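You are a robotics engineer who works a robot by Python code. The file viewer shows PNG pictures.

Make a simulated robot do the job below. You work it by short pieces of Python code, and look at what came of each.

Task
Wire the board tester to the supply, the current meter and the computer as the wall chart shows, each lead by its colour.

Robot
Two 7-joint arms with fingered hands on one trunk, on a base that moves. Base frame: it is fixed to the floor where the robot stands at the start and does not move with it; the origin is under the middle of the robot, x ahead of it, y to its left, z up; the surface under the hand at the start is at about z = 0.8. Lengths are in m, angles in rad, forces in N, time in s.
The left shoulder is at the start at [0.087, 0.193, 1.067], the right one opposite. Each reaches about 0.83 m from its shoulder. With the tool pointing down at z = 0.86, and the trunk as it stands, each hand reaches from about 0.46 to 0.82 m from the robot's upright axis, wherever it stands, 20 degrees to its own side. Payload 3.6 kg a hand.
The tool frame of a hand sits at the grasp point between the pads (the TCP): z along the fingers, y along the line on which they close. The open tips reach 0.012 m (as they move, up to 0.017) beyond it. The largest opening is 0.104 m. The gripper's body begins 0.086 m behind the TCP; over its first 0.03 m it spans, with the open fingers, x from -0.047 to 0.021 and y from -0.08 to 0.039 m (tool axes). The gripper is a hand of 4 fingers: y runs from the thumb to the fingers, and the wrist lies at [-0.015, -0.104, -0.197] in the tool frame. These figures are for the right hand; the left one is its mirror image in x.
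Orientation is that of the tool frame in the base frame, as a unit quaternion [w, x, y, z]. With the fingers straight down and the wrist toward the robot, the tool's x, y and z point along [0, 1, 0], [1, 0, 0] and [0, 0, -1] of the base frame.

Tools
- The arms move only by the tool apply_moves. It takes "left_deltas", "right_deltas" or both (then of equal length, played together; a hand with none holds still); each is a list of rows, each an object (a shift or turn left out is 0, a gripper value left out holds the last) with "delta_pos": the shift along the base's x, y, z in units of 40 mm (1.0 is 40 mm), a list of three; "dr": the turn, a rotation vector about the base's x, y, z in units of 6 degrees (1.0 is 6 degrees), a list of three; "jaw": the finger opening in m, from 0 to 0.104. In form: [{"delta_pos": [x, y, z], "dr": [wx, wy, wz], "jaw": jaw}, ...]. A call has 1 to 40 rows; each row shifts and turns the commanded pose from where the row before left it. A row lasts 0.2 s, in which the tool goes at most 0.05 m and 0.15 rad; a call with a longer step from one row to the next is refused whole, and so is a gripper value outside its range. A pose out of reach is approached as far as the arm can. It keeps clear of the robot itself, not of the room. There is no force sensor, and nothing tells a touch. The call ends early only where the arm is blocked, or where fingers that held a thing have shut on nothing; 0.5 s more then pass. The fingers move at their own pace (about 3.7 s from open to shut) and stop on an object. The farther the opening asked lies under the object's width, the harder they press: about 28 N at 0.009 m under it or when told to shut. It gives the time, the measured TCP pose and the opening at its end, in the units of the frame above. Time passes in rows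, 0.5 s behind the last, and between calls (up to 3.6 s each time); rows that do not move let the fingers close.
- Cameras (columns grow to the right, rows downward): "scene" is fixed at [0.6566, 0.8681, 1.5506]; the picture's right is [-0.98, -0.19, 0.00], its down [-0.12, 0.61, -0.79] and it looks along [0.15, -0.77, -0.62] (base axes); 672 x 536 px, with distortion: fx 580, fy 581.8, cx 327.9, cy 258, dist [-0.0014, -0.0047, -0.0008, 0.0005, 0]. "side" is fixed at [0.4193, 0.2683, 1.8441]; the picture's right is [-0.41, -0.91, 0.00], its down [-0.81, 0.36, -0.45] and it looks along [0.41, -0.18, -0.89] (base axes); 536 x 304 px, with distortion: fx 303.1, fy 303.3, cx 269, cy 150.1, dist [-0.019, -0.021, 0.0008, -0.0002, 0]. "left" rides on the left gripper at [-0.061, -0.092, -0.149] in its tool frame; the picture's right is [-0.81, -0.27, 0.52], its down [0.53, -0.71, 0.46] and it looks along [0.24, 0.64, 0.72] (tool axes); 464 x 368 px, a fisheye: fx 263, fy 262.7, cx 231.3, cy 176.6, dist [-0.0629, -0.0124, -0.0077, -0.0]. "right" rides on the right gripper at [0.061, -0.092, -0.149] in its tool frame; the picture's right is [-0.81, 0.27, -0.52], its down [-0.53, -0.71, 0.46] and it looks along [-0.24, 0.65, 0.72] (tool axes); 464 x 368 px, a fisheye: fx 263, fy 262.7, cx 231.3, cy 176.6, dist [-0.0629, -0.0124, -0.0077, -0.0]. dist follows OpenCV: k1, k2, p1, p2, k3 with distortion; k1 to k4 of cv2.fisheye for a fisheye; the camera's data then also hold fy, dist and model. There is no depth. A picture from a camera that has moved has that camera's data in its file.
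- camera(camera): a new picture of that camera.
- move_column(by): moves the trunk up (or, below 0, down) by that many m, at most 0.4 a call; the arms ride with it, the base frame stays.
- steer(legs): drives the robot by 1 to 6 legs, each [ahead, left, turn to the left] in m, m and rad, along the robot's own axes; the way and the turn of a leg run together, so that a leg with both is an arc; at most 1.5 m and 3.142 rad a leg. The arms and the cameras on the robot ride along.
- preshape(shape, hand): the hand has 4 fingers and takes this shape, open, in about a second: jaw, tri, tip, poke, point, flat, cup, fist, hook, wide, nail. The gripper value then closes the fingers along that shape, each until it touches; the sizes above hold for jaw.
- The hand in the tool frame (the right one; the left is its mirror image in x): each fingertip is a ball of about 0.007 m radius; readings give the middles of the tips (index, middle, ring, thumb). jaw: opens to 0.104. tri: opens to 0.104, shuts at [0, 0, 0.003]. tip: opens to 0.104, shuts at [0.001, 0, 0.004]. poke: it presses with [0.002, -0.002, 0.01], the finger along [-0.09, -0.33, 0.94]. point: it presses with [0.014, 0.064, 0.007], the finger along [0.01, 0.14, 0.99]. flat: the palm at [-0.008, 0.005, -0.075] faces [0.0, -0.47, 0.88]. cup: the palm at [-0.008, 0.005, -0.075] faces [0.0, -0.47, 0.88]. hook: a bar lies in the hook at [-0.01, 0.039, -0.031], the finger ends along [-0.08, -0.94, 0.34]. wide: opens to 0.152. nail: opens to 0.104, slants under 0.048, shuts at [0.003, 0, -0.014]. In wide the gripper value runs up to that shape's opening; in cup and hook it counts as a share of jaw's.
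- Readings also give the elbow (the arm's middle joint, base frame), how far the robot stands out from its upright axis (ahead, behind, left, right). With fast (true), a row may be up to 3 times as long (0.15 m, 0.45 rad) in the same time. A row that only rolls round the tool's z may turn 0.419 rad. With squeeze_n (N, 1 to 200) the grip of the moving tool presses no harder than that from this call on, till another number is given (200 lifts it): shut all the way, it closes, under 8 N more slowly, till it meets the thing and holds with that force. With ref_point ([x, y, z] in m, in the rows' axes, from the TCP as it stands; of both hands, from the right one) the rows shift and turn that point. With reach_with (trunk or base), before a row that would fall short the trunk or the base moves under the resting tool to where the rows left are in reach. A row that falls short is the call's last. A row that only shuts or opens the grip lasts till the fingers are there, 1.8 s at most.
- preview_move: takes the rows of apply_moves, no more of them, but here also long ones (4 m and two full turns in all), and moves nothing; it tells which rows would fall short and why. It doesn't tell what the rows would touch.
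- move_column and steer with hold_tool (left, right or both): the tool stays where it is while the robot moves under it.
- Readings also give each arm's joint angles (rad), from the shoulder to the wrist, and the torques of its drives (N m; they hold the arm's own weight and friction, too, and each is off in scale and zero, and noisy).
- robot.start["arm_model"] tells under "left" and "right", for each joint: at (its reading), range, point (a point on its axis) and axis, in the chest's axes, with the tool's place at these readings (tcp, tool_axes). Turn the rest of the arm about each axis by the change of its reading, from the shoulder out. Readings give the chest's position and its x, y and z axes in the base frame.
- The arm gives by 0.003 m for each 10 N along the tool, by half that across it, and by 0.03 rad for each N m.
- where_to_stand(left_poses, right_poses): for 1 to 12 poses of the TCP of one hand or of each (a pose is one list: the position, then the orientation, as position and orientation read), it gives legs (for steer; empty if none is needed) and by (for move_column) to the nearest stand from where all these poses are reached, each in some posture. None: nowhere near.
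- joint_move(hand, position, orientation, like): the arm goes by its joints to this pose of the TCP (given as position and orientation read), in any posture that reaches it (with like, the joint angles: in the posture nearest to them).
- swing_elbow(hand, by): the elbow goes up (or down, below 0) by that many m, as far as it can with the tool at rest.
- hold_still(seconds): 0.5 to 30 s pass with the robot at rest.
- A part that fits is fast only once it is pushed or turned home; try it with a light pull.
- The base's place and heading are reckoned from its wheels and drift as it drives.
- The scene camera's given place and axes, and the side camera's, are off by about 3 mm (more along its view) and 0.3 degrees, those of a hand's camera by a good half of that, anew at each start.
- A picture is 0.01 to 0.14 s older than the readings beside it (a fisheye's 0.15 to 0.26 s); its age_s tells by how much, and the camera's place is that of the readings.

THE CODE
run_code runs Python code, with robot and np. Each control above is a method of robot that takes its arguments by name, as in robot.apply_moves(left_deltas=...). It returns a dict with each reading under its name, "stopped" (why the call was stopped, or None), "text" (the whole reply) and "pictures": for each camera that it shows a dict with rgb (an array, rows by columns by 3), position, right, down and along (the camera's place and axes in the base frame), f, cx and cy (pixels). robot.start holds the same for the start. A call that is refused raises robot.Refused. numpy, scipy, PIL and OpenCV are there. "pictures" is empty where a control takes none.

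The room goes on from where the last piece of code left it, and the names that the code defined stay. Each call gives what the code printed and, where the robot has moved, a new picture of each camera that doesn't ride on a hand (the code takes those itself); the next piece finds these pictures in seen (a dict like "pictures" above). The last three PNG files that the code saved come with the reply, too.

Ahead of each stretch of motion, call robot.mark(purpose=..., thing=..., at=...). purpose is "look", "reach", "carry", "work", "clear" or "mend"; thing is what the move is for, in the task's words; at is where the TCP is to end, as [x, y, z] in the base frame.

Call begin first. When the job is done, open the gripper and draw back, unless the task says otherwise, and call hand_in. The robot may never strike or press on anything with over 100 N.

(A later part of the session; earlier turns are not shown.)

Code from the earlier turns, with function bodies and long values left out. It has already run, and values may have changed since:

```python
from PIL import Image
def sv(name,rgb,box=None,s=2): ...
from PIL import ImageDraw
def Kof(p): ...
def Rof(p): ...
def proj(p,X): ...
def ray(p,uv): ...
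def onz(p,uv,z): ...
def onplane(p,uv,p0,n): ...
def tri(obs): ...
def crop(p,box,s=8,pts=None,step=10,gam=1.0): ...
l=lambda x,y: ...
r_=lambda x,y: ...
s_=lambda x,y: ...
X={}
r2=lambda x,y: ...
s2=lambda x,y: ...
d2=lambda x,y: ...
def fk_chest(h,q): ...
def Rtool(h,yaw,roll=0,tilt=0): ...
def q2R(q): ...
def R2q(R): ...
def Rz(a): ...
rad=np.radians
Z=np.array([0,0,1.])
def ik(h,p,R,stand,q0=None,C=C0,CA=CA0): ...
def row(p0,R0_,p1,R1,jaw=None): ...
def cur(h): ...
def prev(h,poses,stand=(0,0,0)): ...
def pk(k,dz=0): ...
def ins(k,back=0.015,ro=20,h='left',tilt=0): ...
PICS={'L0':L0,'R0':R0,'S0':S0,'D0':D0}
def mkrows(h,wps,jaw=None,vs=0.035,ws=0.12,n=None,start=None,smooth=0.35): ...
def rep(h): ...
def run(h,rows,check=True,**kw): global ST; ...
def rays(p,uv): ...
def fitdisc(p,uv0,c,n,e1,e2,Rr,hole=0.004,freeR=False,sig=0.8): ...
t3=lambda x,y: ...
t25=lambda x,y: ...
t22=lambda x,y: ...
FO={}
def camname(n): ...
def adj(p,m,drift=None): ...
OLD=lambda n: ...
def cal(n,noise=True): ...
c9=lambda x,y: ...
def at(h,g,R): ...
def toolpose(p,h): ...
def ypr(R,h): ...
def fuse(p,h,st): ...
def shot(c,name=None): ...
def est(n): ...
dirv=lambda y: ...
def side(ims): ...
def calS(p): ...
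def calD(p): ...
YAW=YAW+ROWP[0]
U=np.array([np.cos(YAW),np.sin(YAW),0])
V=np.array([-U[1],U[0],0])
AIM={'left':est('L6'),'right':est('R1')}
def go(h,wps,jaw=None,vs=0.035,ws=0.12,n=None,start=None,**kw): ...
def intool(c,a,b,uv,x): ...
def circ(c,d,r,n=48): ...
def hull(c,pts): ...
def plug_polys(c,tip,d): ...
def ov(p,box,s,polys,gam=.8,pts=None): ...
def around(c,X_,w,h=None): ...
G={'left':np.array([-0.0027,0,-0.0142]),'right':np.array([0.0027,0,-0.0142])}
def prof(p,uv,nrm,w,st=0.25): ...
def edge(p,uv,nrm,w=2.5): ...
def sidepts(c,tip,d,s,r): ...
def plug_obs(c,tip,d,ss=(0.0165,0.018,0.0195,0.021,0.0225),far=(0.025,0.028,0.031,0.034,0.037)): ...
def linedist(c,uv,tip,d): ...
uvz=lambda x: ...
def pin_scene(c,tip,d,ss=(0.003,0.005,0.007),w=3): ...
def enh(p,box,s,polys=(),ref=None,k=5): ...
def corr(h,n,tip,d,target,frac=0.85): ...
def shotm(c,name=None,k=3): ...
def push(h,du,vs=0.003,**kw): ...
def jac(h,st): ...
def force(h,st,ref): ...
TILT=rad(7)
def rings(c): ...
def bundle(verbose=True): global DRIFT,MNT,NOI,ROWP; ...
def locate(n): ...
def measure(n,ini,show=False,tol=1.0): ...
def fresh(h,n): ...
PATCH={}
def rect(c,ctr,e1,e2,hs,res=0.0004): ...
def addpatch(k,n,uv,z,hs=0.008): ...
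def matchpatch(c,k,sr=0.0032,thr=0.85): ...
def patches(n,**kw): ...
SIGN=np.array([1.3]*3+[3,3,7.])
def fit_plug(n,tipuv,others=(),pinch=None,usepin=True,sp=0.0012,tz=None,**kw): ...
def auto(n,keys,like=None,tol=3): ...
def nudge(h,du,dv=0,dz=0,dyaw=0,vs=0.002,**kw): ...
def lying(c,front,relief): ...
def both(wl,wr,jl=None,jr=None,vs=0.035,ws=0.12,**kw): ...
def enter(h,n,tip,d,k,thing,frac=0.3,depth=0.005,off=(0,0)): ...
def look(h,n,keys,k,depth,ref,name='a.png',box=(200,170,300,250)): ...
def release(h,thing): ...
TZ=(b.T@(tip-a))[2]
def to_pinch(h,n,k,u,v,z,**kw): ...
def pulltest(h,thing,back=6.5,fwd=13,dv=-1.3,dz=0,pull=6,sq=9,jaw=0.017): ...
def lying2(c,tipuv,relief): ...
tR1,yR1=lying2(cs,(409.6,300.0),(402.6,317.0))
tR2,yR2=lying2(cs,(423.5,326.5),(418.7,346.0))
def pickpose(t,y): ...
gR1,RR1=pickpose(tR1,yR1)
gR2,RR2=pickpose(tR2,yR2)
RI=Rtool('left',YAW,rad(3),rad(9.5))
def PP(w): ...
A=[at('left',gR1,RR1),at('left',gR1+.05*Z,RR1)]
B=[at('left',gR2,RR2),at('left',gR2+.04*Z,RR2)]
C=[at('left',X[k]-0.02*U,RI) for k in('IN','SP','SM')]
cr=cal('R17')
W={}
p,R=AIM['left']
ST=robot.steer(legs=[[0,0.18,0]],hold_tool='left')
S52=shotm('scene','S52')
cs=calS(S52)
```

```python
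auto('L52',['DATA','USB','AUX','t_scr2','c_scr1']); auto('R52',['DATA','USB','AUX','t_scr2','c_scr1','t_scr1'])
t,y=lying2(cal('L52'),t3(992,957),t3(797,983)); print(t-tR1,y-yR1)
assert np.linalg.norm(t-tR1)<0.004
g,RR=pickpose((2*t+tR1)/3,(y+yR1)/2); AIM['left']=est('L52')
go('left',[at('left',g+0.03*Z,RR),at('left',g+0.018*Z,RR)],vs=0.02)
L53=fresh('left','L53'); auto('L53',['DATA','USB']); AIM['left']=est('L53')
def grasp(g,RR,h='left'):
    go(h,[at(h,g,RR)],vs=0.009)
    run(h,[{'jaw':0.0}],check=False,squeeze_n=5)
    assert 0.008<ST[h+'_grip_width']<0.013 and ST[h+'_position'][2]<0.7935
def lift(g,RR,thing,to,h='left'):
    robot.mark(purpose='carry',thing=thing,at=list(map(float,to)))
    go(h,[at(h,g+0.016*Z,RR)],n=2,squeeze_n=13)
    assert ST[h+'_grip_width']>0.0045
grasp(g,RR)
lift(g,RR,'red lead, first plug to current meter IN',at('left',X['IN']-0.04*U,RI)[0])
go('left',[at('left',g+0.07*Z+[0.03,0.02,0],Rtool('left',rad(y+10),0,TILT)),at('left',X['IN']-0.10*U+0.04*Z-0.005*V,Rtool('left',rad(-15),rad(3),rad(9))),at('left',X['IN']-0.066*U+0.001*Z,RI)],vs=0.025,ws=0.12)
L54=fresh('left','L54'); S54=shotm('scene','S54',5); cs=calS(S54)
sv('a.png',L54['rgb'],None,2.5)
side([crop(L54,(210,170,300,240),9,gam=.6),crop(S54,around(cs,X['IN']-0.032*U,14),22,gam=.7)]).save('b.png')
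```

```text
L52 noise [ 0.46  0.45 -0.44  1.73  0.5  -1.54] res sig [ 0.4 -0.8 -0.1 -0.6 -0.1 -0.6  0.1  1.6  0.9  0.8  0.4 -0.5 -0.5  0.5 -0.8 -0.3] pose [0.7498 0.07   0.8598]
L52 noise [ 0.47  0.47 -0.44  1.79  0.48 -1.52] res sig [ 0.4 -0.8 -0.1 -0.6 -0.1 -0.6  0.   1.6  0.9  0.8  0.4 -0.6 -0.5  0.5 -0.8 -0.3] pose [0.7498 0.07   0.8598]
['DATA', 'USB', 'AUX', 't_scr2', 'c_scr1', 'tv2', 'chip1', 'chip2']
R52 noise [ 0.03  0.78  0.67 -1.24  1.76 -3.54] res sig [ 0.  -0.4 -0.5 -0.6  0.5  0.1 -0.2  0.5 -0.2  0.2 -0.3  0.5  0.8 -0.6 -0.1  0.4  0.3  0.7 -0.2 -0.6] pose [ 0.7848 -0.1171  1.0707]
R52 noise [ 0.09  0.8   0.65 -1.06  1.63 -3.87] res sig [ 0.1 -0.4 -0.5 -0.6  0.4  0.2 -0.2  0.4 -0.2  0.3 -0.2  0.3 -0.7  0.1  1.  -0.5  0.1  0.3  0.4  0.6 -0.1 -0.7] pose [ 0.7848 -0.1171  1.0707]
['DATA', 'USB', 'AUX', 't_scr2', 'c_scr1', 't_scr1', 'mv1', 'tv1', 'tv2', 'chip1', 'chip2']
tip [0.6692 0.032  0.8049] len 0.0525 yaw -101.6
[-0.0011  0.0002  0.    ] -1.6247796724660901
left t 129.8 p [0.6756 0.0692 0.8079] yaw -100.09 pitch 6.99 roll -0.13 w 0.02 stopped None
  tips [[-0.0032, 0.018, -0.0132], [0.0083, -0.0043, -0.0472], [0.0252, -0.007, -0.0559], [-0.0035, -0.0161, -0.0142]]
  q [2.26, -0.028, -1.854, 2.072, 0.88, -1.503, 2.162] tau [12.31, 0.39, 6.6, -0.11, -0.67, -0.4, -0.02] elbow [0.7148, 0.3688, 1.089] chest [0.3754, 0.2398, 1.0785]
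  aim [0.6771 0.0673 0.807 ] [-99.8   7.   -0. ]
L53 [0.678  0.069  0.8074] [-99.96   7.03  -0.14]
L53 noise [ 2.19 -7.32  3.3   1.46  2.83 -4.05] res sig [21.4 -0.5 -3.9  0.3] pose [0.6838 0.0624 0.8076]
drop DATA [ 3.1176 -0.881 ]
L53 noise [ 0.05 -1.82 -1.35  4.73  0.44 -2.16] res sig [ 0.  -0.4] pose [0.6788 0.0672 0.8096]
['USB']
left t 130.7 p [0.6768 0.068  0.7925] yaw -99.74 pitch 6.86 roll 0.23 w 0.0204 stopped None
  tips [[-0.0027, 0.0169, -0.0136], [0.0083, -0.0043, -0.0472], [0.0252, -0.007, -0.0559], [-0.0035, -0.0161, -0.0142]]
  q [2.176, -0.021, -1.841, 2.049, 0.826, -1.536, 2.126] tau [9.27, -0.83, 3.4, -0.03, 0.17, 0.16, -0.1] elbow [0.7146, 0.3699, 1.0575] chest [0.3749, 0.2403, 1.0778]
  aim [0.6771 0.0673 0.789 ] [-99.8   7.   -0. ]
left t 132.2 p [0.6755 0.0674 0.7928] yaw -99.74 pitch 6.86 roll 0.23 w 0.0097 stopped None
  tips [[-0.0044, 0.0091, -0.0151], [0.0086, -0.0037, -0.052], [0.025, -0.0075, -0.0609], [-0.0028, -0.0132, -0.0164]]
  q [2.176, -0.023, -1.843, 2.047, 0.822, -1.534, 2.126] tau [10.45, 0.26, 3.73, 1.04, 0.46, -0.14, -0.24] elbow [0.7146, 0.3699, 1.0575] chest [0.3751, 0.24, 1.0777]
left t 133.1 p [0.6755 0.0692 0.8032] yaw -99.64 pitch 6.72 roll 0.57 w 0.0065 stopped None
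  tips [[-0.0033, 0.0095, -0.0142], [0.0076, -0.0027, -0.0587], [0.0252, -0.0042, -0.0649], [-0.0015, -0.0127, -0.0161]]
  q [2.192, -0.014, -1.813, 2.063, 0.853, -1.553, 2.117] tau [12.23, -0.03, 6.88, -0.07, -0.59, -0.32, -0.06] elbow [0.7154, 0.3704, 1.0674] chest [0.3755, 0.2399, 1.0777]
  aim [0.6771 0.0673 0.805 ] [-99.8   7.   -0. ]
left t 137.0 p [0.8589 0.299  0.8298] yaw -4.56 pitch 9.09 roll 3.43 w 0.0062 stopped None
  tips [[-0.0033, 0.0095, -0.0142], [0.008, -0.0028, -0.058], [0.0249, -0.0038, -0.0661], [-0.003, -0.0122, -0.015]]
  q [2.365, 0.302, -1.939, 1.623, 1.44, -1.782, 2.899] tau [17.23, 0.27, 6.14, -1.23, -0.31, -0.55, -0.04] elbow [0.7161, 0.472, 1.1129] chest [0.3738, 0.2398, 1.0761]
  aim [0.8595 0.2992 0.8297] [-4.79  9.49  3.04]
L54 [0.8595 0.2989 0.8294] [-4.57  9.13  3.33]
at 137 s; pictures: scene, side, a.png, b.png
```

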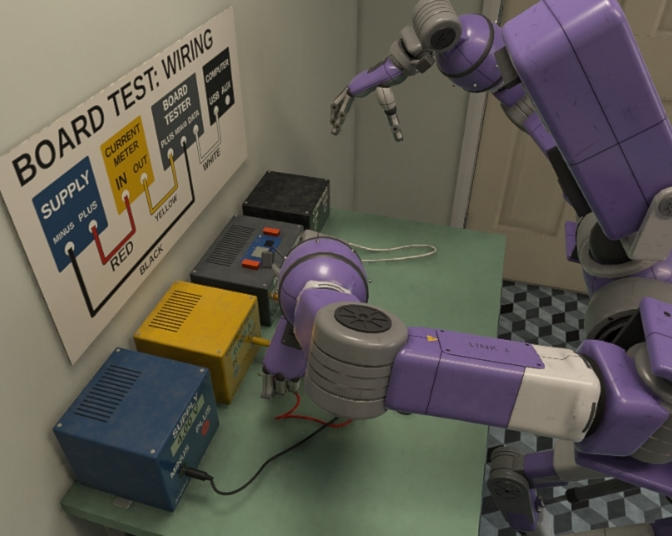

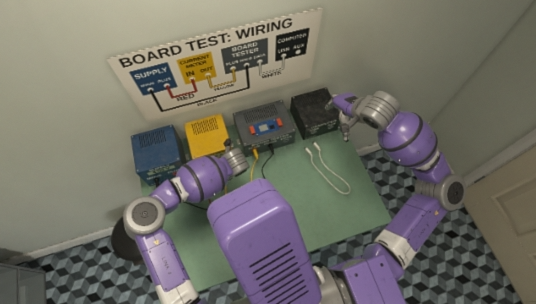

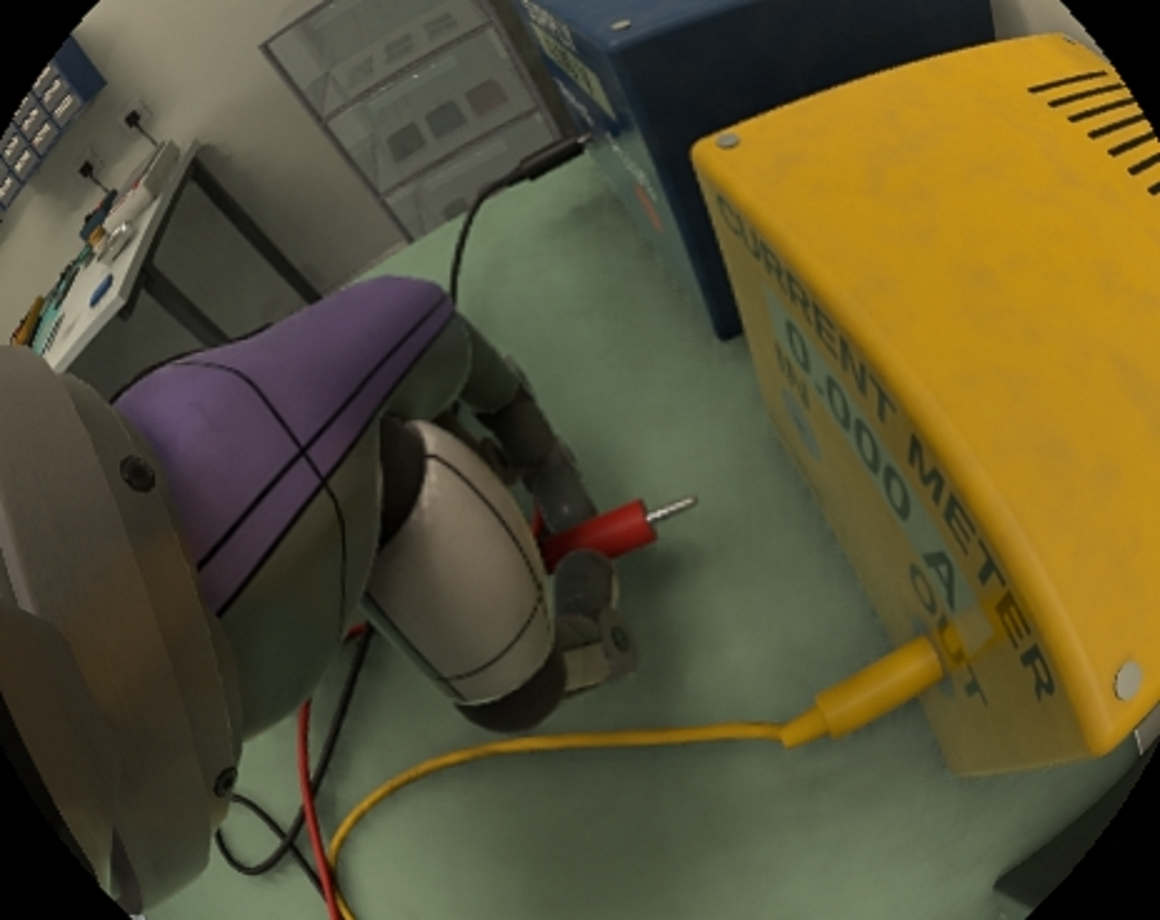

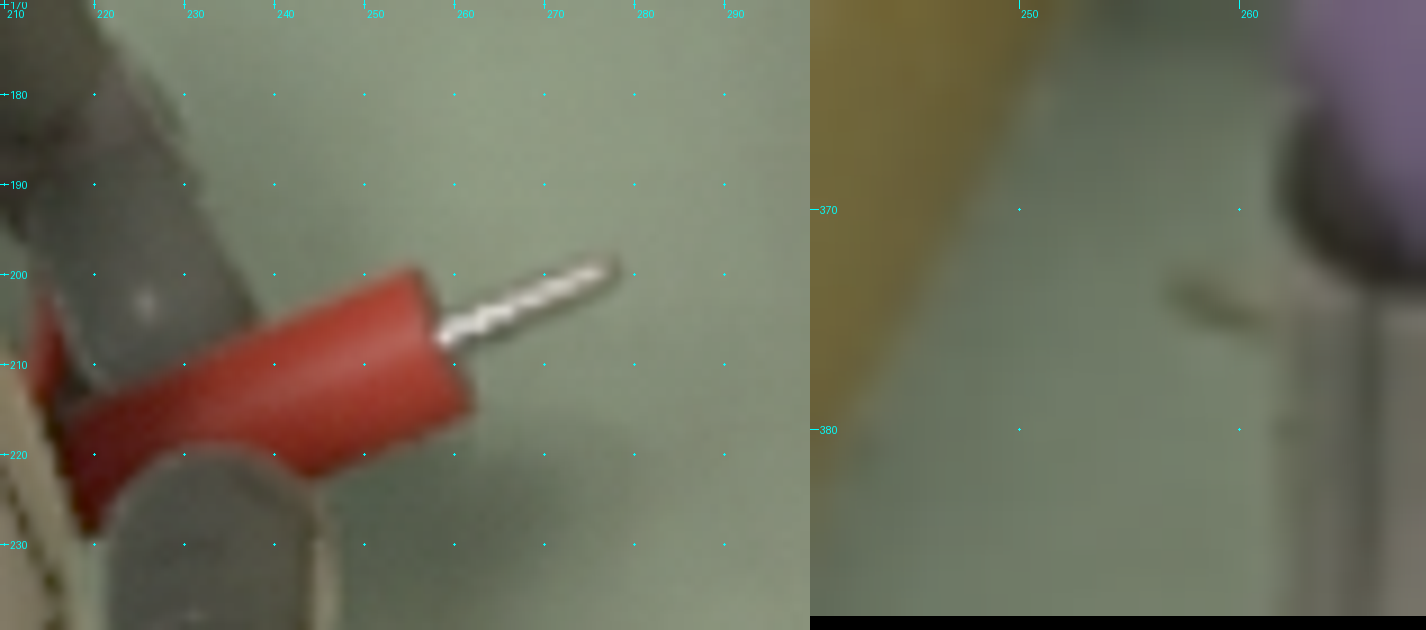

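```python
auto('L54',['IN','SP','m_scr','m_scr2','s_scr'])
cs=calS(PICS['S54']) if 'S54' in PICS else calS(S54)
tip,d,pts=fit_plug('L54',(278.5,198.8),others=[(cs,(258,373.7),'axis'),(cs,(260,374.4),'axis')],tz=(TZ,.001),far=())
print(uvz(tip-X['IN']))
ov(cal('L54'),(200,170,320,260),8,plug_polys(cal('L54'),tip,d),pts=pts).save('a.png')
```

```text
L54 noise [-1.22  1.41 -1.25 -0.06 -0.34 -4.87] res sig [ 0.3  0.  -0.   0.2 -0.1  0.1  0.3  0.1 -0.6 -0.3] pose [0.8579 0.2976 0.8301]
L54 noise [-1.2   1.45 -1.25  0.27 -0.49 -5.  ] res sig [ 0.3  0.1 -0.1 -0.1 -0.1  0.1  0.3  0.1 -0.5 -0.2] pose [0.8579 0.2976 0.8301]
['IN', 'SP', 'm_scr', 'm_scr2', 's_scr']
plug yaw-YAW -2.23 pitch -1.55 r 5.61 tip in tool [-0.0363 -0.0032 -0.0061] px [278.4 198.6] axis-pinch in tool [ 0.0001 -0.0004  0.0004] len 0.0339
  res [-0.   0.4  0.1  0.   0.  -0.2 -0.   0.   0.1  0.1  0.   0.1 -0.2  0.2  0.  -0.   0.   0.3 -0.3  0.5  0.  -0.6  1.1]
[-0.0329 -0.0048 -0.001 ]
at 137 s; pictures: a.png
```

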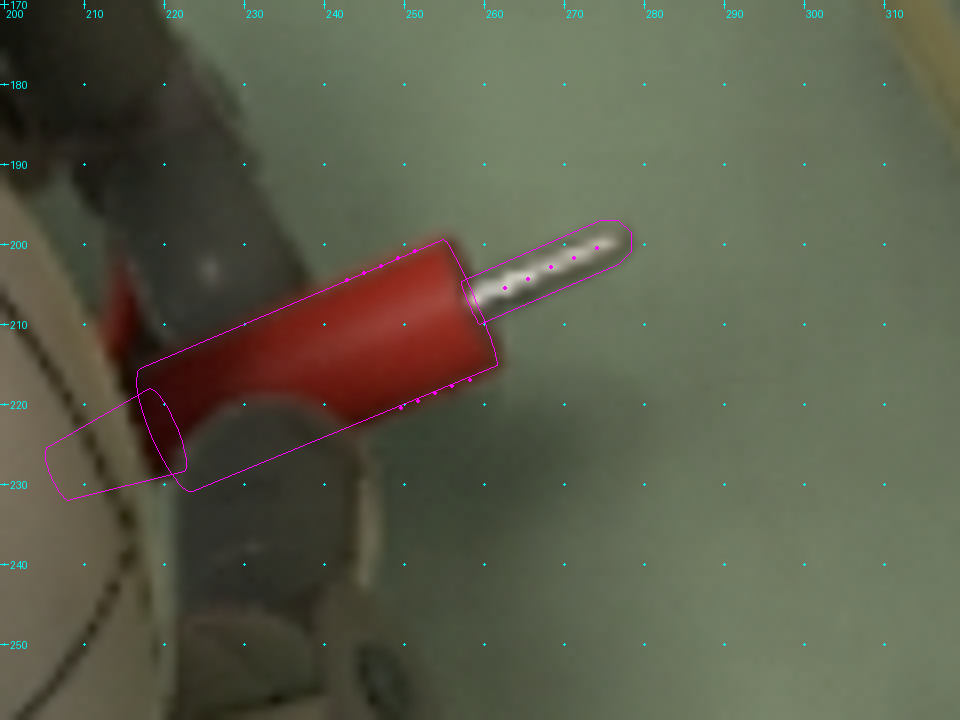

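```python
h='left'
w=corr(h,'L54',tip,d,X['IN']-0.006*U,frac=.75)
robot.mark(purpose='carry',thing='red lead plug to the current meter IN',at=w[0].tolist())
go(h,[w],vs=.009,ws=.03)
fresh(h,'L55'); auto('L55',['SP','m_scr','m_scr2','s_scr'])
S55=shotm('scene','S55'); cs=calS(S55)
side([crop(PICS['L55'],(215,165,315,245),7,gam=.7),crop(cs,around(cs,X['IN']-0.012*U,18),14,gam=.7)]).save('a.png')
```

```text
left t 138.4 p [0.8856 0.302  0.8293] yaw -3.02 pitch 10.09 roll 3.65 w 0.0062 stopped None
  tips [[-0.0033, 0.0095, -0.0142], [0.008, -0.0028, -0.058], [0.0249, -0.0038, -0.0661], [-0.003, -0.0122, -0.015]]
  q [2.349, 0.284, -1.939, 1.511, 1.414, -1.765, 2.84] tau [16.61, 0.1, 5.87, -1.66, -0.51, -0.48, -0.09] elbow [0.713, 0.4631, 1.1075] chest [0.3741, 0.2397, 1.0756]
  aim [0.8869 0.3004 0.8299] [-3.12 10.65  3.07]
L55 [0.8868 0.3028 0.8305] [-3.14 10.1   3.54]
drop SP [12.9048 26.1221]
L55 noise [ -0.02   0.23  -0.93  -1.25  -2.29 -17.51] res sig [  1.3  -0.2 -15.9   2.9   1.1  -1.5] pose [0.8868 0.3019 0.831 ]
drop SP [-1.8244 -8.263 ]
drop m_scr [3.6551 1.1935]
drop m_scr2 [ 9.2489 -1.0201]
L55 noise [-1.29 -0.24 -0.22  0.28 -0.87 -3.02] res sig [-0.2 -0. ] pose [0.8858 0.3034 0.8313]
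['s_scr']
at 138 s; pictures: scene, side, a.png
```

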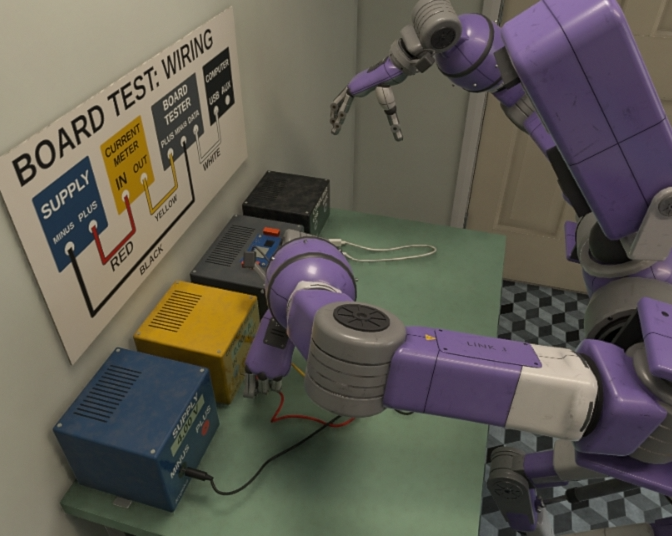

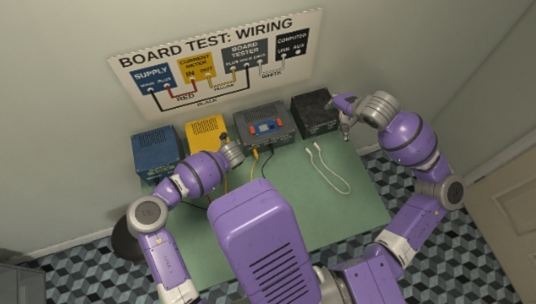

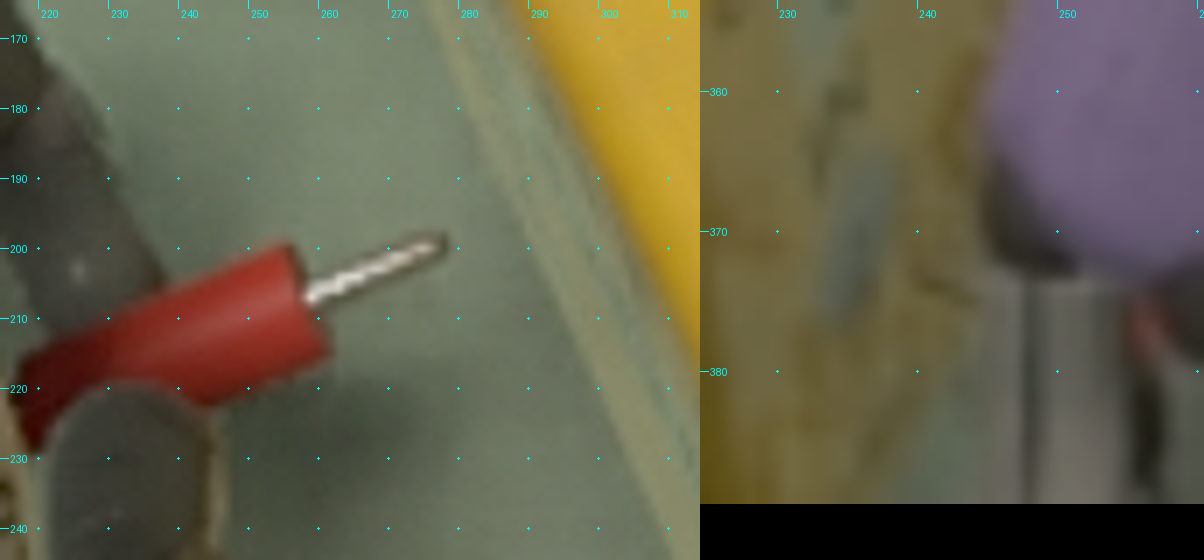

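```python
auto('L55',['m_scr','m_scr2','s_scr'])
c=cal('L55')
crop(c,(0,0,464,368),2.5,pts=[proj(c,X[k])[0] for k in ['IN','m_scr','m_scr2','s_scr','SP']],step=40,gam=.7).save('a.png') if False else None
im=Image.fromarray(np.clip(PICS['L55']['rgb'],0,255).astype(np.uint8)).resize((1160,920),Image.BICUBIC); dr=ImageDraw.Draw(im)
for k in ['IN','m_scr','m_scr2','s_scr','SP','s_scr2']:
    u=(proj(c,X[k])[0]+.5)*2.5; dr.ellipse([u[0]-2,u[1]-2,u[0]+2,u[1]+2],fill=(255,0,255)); dr.text((u[0]+4,u[1]),k)
im.save('a.png')
tip,d,pts=fit_plug('L55',(278.5,198.8),others=[(cs,(241,373.8),'axis'),(cs,(243,374.6),'axis')],tz=(TZ,.001),far=())
print(uvz(tip-X['IN']))
```

```text
L55 noise [ -0.02   0.23  -0.93  -1.25  -2.29 -17.51] res sig [  1.3  -0.2 -15.9   2.9   1.1  -1.5] pose [0.8868 0.3019 0.831 ]
drop m_scr [3.6551 1.1935]
drop m_scr2 [ 9.2489 -1.0201]
L55 noise [-1.29 -0.24 -0.22  0.28 -0.87 -3.02] res sig [-0.2 -0. ] pose [0.8858 0.3034 0.8313]
['s_scr']
plug yaw-YAW -1.43 pitch -0.42 r 5.53 tip in tool [-0.0363 -0.0033 -0.0062] px [278.4 198.7] axis-pinch in tool [ 0.0001 -0.0001  0.0005] len 0.0339
  res [ 0.1  0.2  0.3 -0.1  0.1 -0.  -0.4  0.1 -0.  -0.1 -0.1  0.4 -0.3  0.2  0.3 -0.   0.   0.4 -0.1  0.1  0.1 -0.7  1. ]
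[-0.0059  0.0044  0.0008]
at 138 s; pictures: a.png
```

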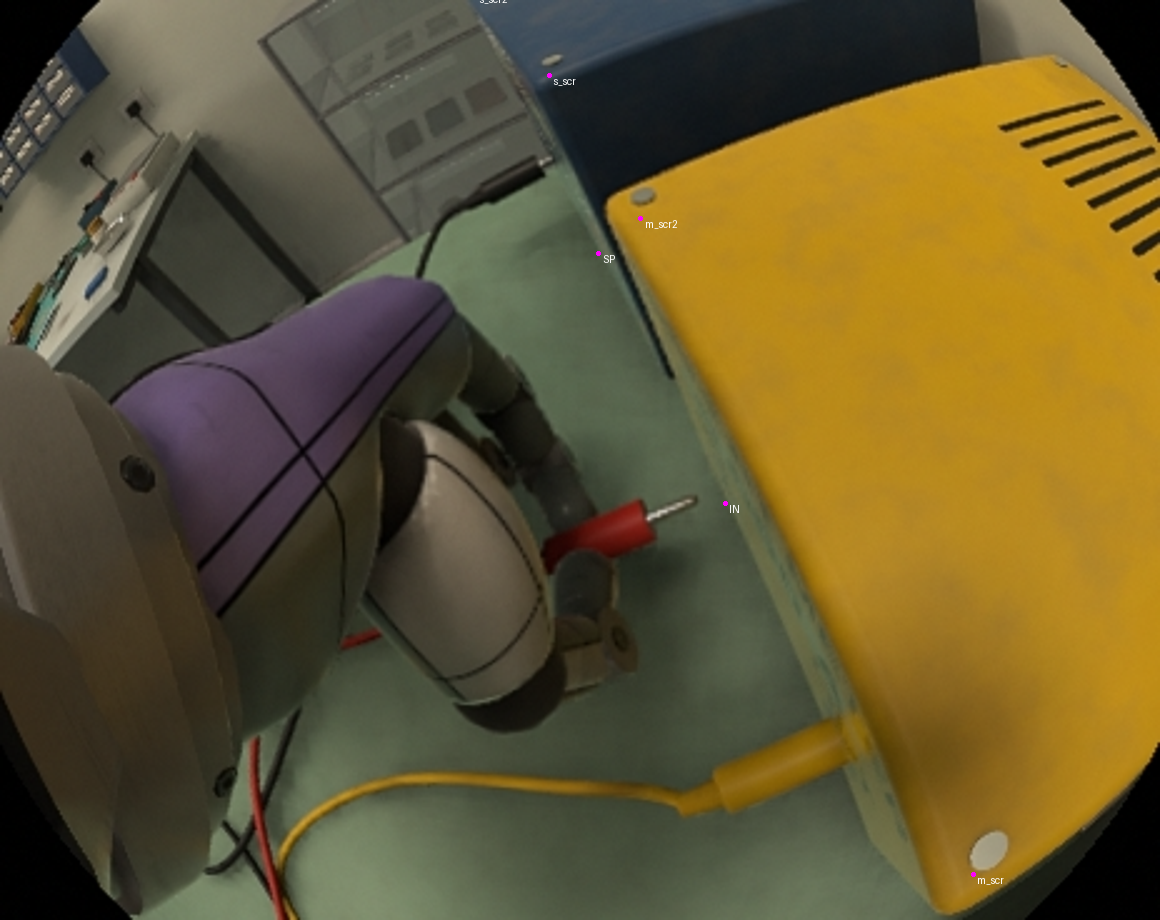

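```python
n='L55'; NOI[n]=np.zeros(6); FO[n]={}
ini={k:np.array(v)/2.5-.5 for k,v in {'m_scr':(989,851),'m_scr2':(643,197),'s_scr':(552,61)}.items()}
FO[n]=dict(ini); locate(n); FO[n]={}
measure(n,ini,False,tol=99); print({k:FO[n][k]-ini[k] for k in FO[n]}); locate(n); print(patches(n)); locate(n)
tip,d,pts=fit_plug('L55',(278.5,198.8),others=[(cs,(241,373.8),'axis'),(cs,(243,374.6),'axis')],tz=(TZ,.001),far=())
print(uvz(tip-X['IN']))
```

```text
L55 noise [-1.71  3.76  0.47 -1.07 -1.24 -2.54] res sig [-0.  -0.   0.   0.6 -0.2 -0.3] pose [0.8833 0.3009 0.8288]
{'m_scr': array([0.1827, 0.2627]), 'm_scr2': array([ 0.0065, -0.4778]), 's_scr': array([-0.0621, -0.7144])}
L55 noise [-1.64  3.86  0.8  -1.83 -1.09 -3.42] res sig [ 0.   0.  -0.1  0.3 -0.1  0.1] pose [0.8832 0.3009 0.8284]
[]
L55 noise [-1.64  3.86  0.8  -1.83 -1.09 -3.42] res sig [ 0.   0.  -0.1  0.3 -0.1  0.1] pose [0.8832 0.3009 0.8284]
plug yaw-YAW -0.81 pitch -1.46 r 5.53 tip in tool [-0.0362 -0.003  -0.0057] px [278.4 198.7] axis-pinch in tool [ 0.0001 -0.0002  0.0004] len 0.0339
  res [ 0.1  0.2  0.3 -0.1  0.1 -0.  -0.4  0.1 -0.  -0.1 -0.1  0.4 -0.3  0.2  0.3 -0.1  0.   0.3 -0.2  0.2  0.2 -0.8  1.5]
[-0.0082  0.002  -0.0025]
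at 138 s; pictures: none, as the robot has not moved
```

```python
fresh(h,'L56'); auto('L56',['m_scr','m_scr2','s_scr'])
S56=shotm('scene','S56'); cs=calS(S56)
tip,d,pts=fit_plug('L56',(278.5,198.8),others=[(cs,(241,373.8),'axis'),(cs,(243,374.6),'axis')],tz=(TZ,.001),far=())
print(uvz(tip-X['IN']))
side([ov(cal('L56'),(215,165,315,245),7,plug_polys(cal('L56'),tip,d),gam=.7),ov(cs,around(cs,X['IN']-0.008*U,14),18,plug_polys(cs,tip,d)+rings(cs),gam=.7)]).save('a.png')
```

```text
L56 [0.8868 0.3028 0.8305] [-3.14 10.1   3.54]
drop m_scr [ 8.579  -9.2298]
L56 noise [-5.15 -0.36  0.77  1.01 -0.82 34.81] res sig [-3.   0.7  1.9 -0.8] pose [0.8814 0.306  0.8324]
drop m_scr [ 6.8479 -2.2028]
drop m_scr2 [ 3.6188 -0.1773]
L56 noise [-1.26 -0.27 -0.23  0.31 -0.86 -2.95] res sig [-0.2 -0.1] pose [0.8859 0.3034 0.8313]
['s_scr']
plug yaw-YAW -1.54 pitch -0.50 r 5.54 tip in tool [-0.0363 -0.0033 -0.0061] px [278.5 198.7] axis-pinch in tool [ 0.0001 -0.0001  0.0005] len 0.0339
  res [ 0.2  0.2  0.2  0.1  0.   0.2 -0.3 -0.1 -0.1 -0.3 -0.3  0.3  0.1 -0.1  0.4 -0.   0.   0.4 -0.1  0.2  0.1 -0.8  1.1]
[-0.0058  0.0043  0.0008]
at 138 s; pictures: a.png
```

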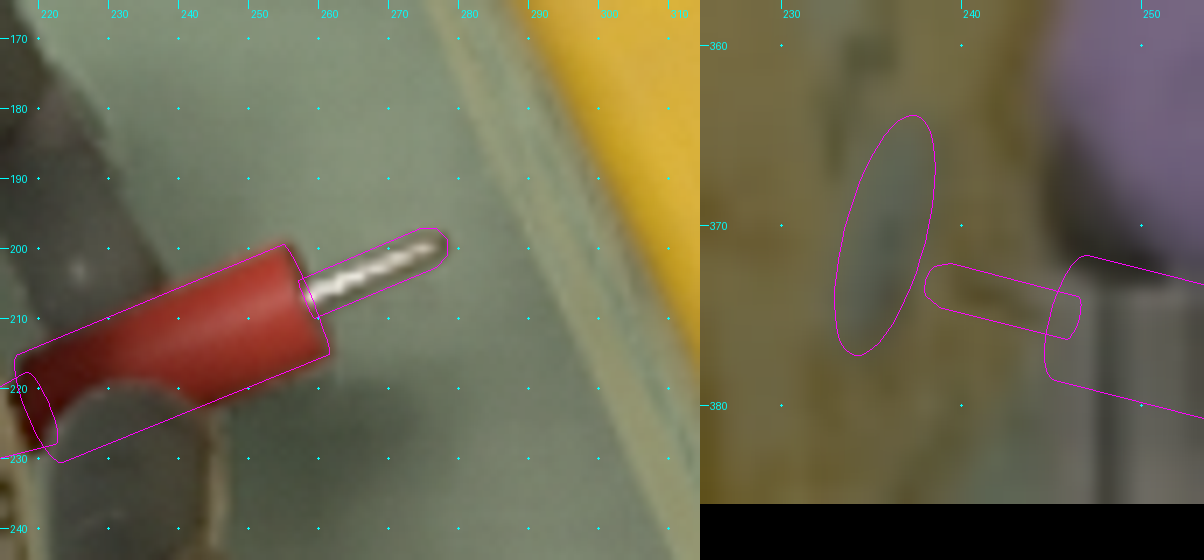

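```python
print(SIGN, {k:X[k] for k in PATCH})
def full(n,keys=(),s=2.5):
    c=cal(n)
    im=Image.fromarray(np.clip(PICS[n]['rgb'],0,255).astype(np.uint8)).resize((int(464*s),int(368*s)),Image.BICUBIC); dr=ImageDraw.Draw(im)
    for k in keys:
        u=(proj(c,X[k])[0]+.5)*s; dr.ellipse([u[0]-2,u[1]-2,u[0]+2,u[1]+2],fill=(255,0,255)); dr.text((u[0]+4,u[1]),k)
    return im
full('L54',[k for k in X]).save('a.png')
```

```text
[1.3 1.3 1.3 3.  3.  7. ] {'mv1': array([1.0111, 0.2097, 0.913 ]), 'tab1': array([0.99  , 0.1761, 0.8002]), 'tv1': array([0.9989, 0.1004, 0.893 ]), 'tv2': array([1.0413, 0.0942, 0.8932]), 'chip1': array([0.9429, 0.0703, 0.8961]), 'chip2': array([0.94  , 0.0423, 0.8963]), 'sv1': array([1.0326, 0.4706, 0.9281])}
at 138 s; pictures: a.png
```

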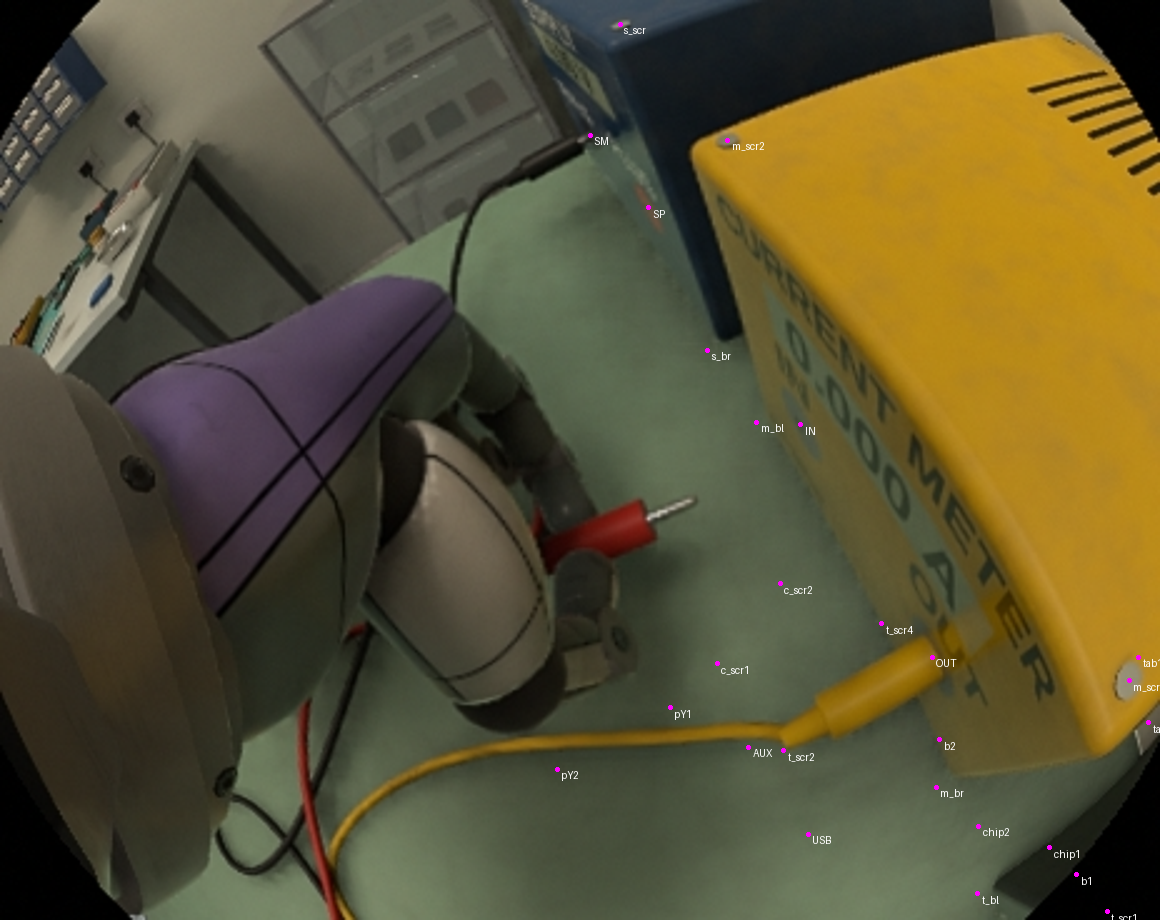

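```python
addpatch('mv2','L54',np.array((1048,100))/2.5-.5,0.913,hs=0.007)
addpatch('mv3','L54',np.array((1088,135))/2.5-.5,0.913,hs=0.006)
def autoi(n,ini,keys=None):
    ini={k:np.array(v)/2.5-.5 for k,v in ini.items()}
    FO[n]=dict(ini); locate(n); FO[n]={}
    measure(n,ini,False,tol=2); print(patches(n)); locate(n); print(list(FO[n]))
autoi('L56',{'m_scr':(989,851),'m_scr2':(643,197),'s_scr':(552,61)})
tip,d,pts=fit_plug('L56',(278.5,198.8),others=[(cs,(241,373.8),'axis'),(cs,(243,374.6),'axis')],tz=(TZ,.001),far=())
print(uvz(tip-X['IN']))
full('L56',['IN','SP','SM','OUT','mv2','mv3','m_scr','m_scr2','s_scr']).save('a.png')
ov(cs,around(cs,X['IN']-0.008*U,14),24,plug_polys(cs,tip,d)+rings(cs),gam=.7).save('b.png')
```

```text
mv2 [1.0149 0.2879 0.913 ] True
mv3 [1.0115 0.2728 0.913 ] True
L56 noise [-1.71  3.76  0.47 -1.07 -1.24 -2.54] res sig [-0.  -0.   0.   0.6 -0.2 -0.3] pose [0.8833 0.3009 0.8288]
['mv2', 'mv3']
L56 noise [-1.6   3.92  0.76 -1.62 -1.23 -3.33] res sig [-0.  -0.2 -0.2  0.2 -0.3  0.1  0.1  0.1  0.2  0. ] pose [0.8832 0.3008 0.8285]
['m_scr', 'm_scr2', 's_scr', 'mv2', 'mv3']
plug yaw-YAW -0.87 pitch -1.63 r 5.54 tip in tool [-0.0362 -0.003  -0.0056] px [278.4 198.7] axis-pinch in tool [ 0.0001 -0.0002  0.0004] len 0.0339
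  res [ 0.2  0.3  0.2  0.1  0.1  0.2 -0.3 -0.1 -0.1 -0.3 -0.3  0.3  0.1 -0.1  0.4 -0.1  0.   0.3 -0.2  0.2  0.2 -0.9  1.6]
[-0.0082  0.0019 -0.0026]
at 138 s; pictures: a.png, b.png
```

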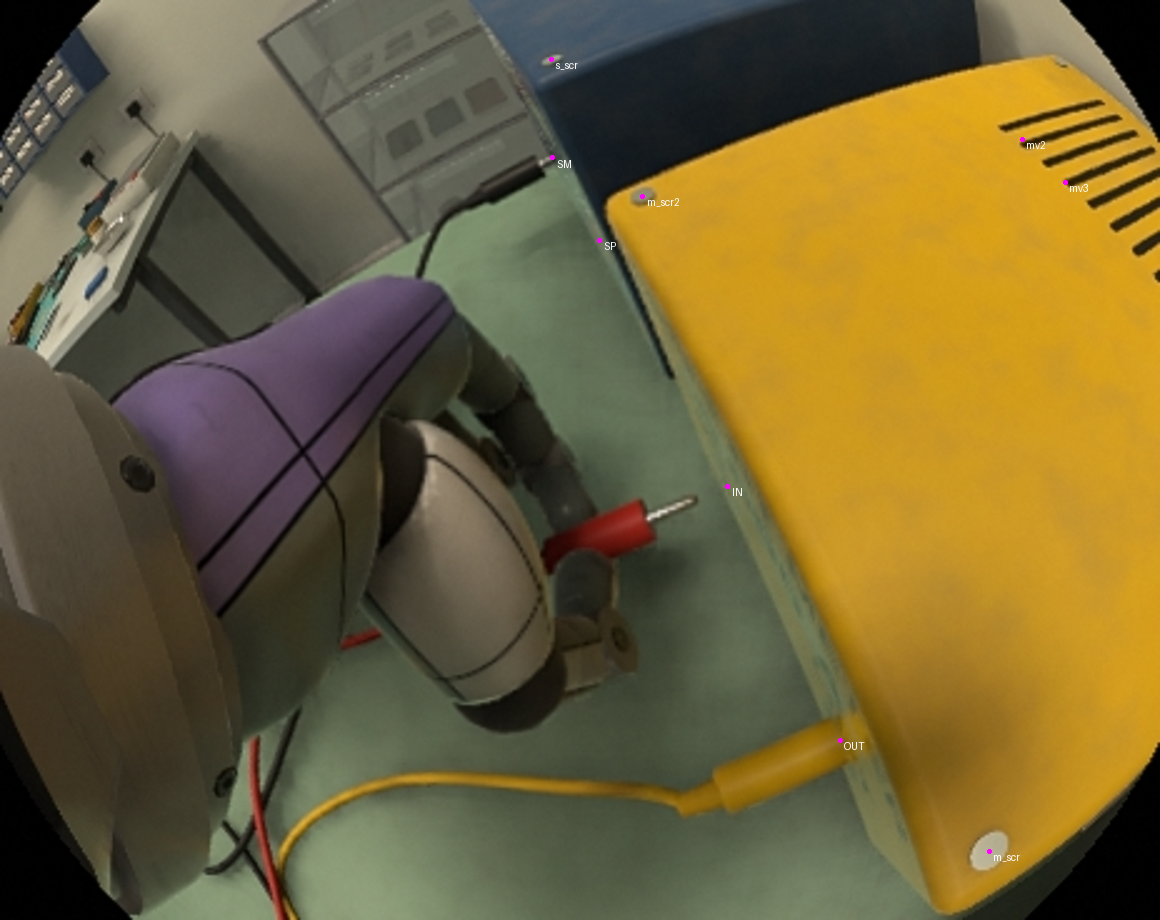

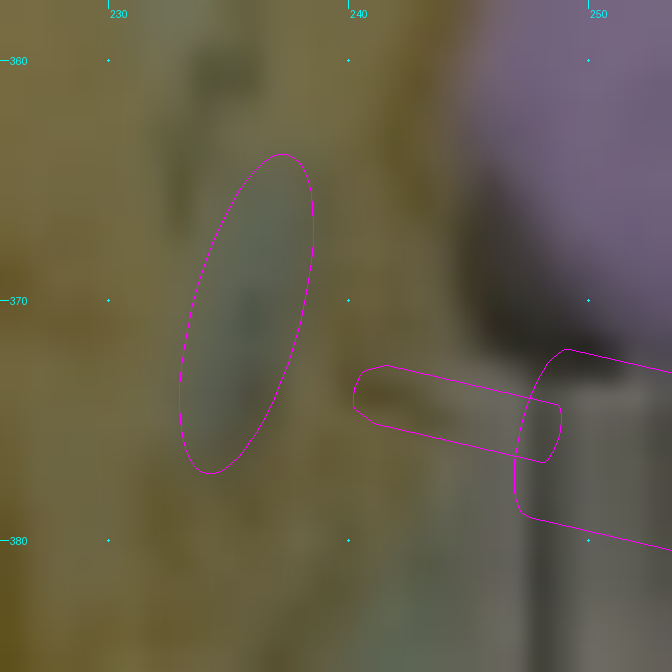

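```python
def auto(n,keys,like=None,tol=3):
    NOI[n]=np.zeros(6) if like is None else NOI[like].copy()
    for it in range(2):
        c=cal(n); ini={k:proj(c,X[k])[0] for k in keys}; FO[n]={}; measure(n,ini,False,tol=99)
        for k in list(FO[n]):
            if np.linalg.norm(FO[n][k]-ini[k])>(tol if it else 12): print('drop',k,FO[n][k]-ini[k]); del FO[n][k]
        got=patches(n)
        if FO[n]: locate(n)
    print(list(FO[n]))
enter(h,'L56',tip,d,'IN','red lead plug into the current meter IN')
print(force(h,ST,PICS['L56']['st']))
KM=['m_scr','m_scr2','s_scr']
fresh(h,'L57'); auto('L57',KM,like='L56'); a,b=est('L57'); print('pinch',uvz(a+b@G[h]-X['IN']))
S57=shotm('scene','S57'); cs=calS(S57)
side([crop(PICS['L56'],(200,170,300,250),6,gam=.6),ov(cal('L57'),(200,170,300,250),6,plug_polys(cal('L57'),X['IN']+.005*U,U),gam=.6)]).save('a.png')
ov(cs,around(cs,X['IN']-0.008*U,14),20,plug_polys(cs,X['IN']+.005*U,U)+rings(cs),gam=.7).save('b.png')
```

```text
left t 140.0 p [0.8985 0.2983 0.8299] yaw -2.56 pitch 10.53 roll 3.45 w 0.0062 stopped None
  tips [[-0.0033, 0.0095, -0.0142], [0.008, -0.0028, -0.058], [0.0249, -0.0038, -0.0661], [-0.003, -0.0122, -0.015]]
  q [2.34, 0.257, -1.936, 1.442, 1.405, -1.763, 2.81] tau [17.83, 0.13, 6.12, -2.19, -0.94, -0.15, 0.0] elbow [0.7163, 0.4596, 1.1041] chest [0.374, 0.2397, 1.0756]
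  aim [0.9    0.2971 0.8322] [-2.85 11.14  3.09]
[ 2.4 -0.5  0.5]
L57 [0.9    0.2989 0.8294] [-2.67 10.58  3.34]
L57 noise [-1.58  3.9   0.16  2.56 -2.6  -8.  ] res sig [-0.4 -0.4  2.8 15.2 -3.1 -7.1] pose [0.8967 0.2972 0.8281]
drop m_scr2 [1.6241 3.3873]
drop s_scr [-5.9126 -1.674 ]
L57 noise [-2.68  1.68 -1.13 -1.21 -1.2  -3.48] res sig [ 0.2  0.5 -0.4 -0.   0.   0. ] pose [0.8967 0.2977 0.8303]
['m_scr', 'mv2', 'mv3']
pinch [-0.0292  0.0021  0.0017]
at 140 s; pictures: scene, side, a.png, b.png
```

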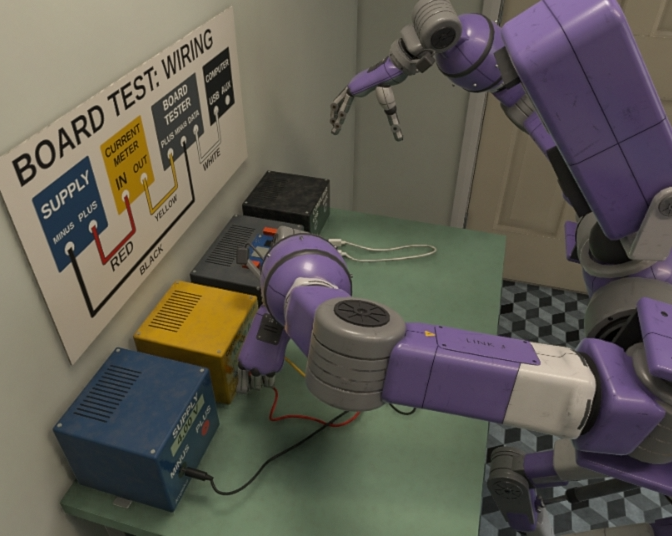

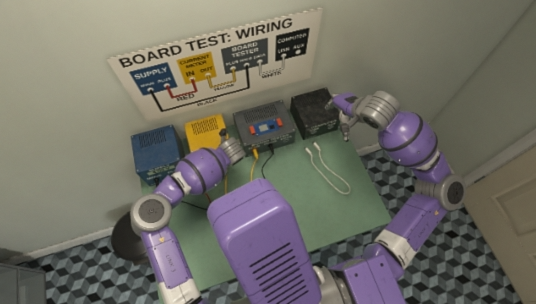

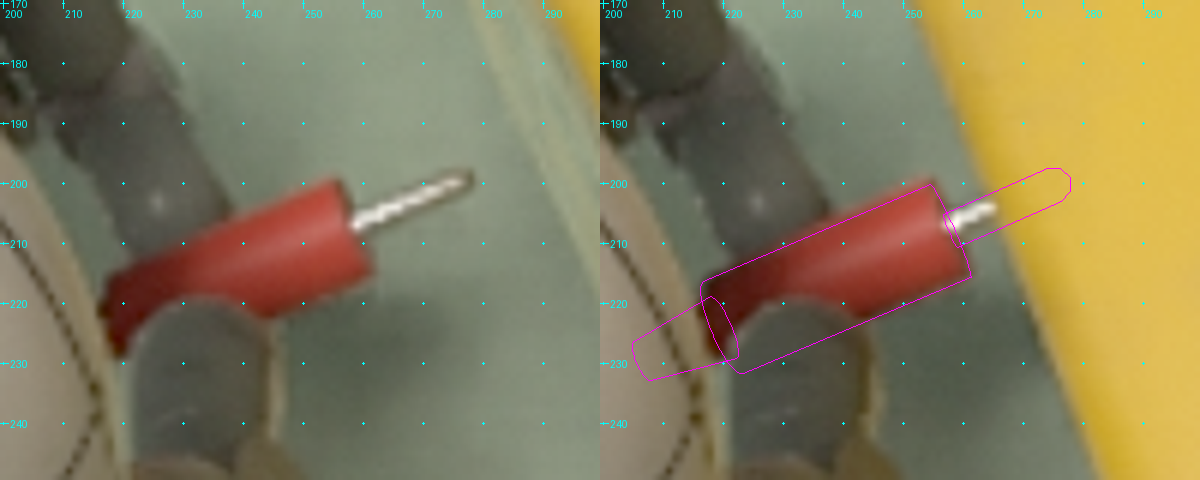

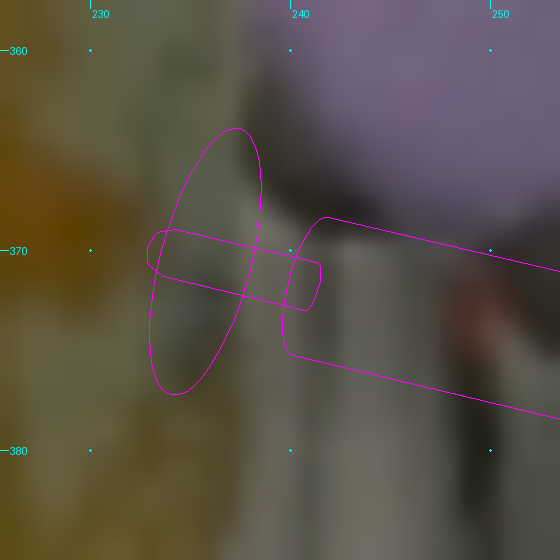

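```python
nudge(h,5,vs=.003)
fresh(h,'L58'); auto('L58',['m_scr','m_scr2'],like='L57'); a,b=est('L58'); print('pinch',uvz(a+b@G[h]-X['IN']),force(h,ST,PICS['L56']['st']))
side([crop(PICS['L56'],(200,170,300,250),6,gam=.6),ov(cal('L58'),(200,170,300,250),6,plug_polys(cal('L58'),X['IN']+.0083*U,U),gam=.6)]).save('a.png')
full('L58',['IN','SM','OUT','mv2','mv3','m_scr','m_scr2','s_scr'],2).save('b.png')
```

```text
left t 140.8 p [0.9016 0.2966 0.8313] yaw -2.57 pitch 10.52 roll 3.33 w 0.0062 stopped None
  tips [[-0.0033, 0.0095, -0.0142], [0.008, -0.0028, -0.058], [0.0249, -0.0038, -0.0661], [-0.003, -0.0122, -0.015]]
  q [2.337, 0.246, -1.934, 1.417, 1.403, -1.763, 2.794] tau [18.8, 0.63, 6.39, -2.58, -1.89, 0.35, 0.14] elbow [0.718, 0.4546, 1.102] chest [0.3733, 0.2398, 1.0757]
  aim [0.9049 0.2966 0.8322] [-2.85 11.14  3.09]
L58 [0.902  0.2981 0.8313] [-2.61 10.62  3.35]
L58 noise [-1.56  2.7  -0.16 -1.33 -0.58 -3.28] res sig [ 0.   0.1 -0.2  0.4  0.2 -0.1 -0.1 -0. ] pose [0.8992 0.2964 0.8305]
L58 noise [-1.56  2.7  -0.15 -1.38 -0.61 -3.38] res sig [ 0.   0.1 -0.2  0.3  0.1 -0.1 -0.1 -0. ] pose [0.8992 0.2964 0.8305]
['m_scr', 'm_scr2', 'mv2', 'mv3']
pinch [-0.0265  0.001   0.0018] [ 6.8 -0.8  0.5]
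at 141 s; pictures: scene, side, a.png, b.png
```

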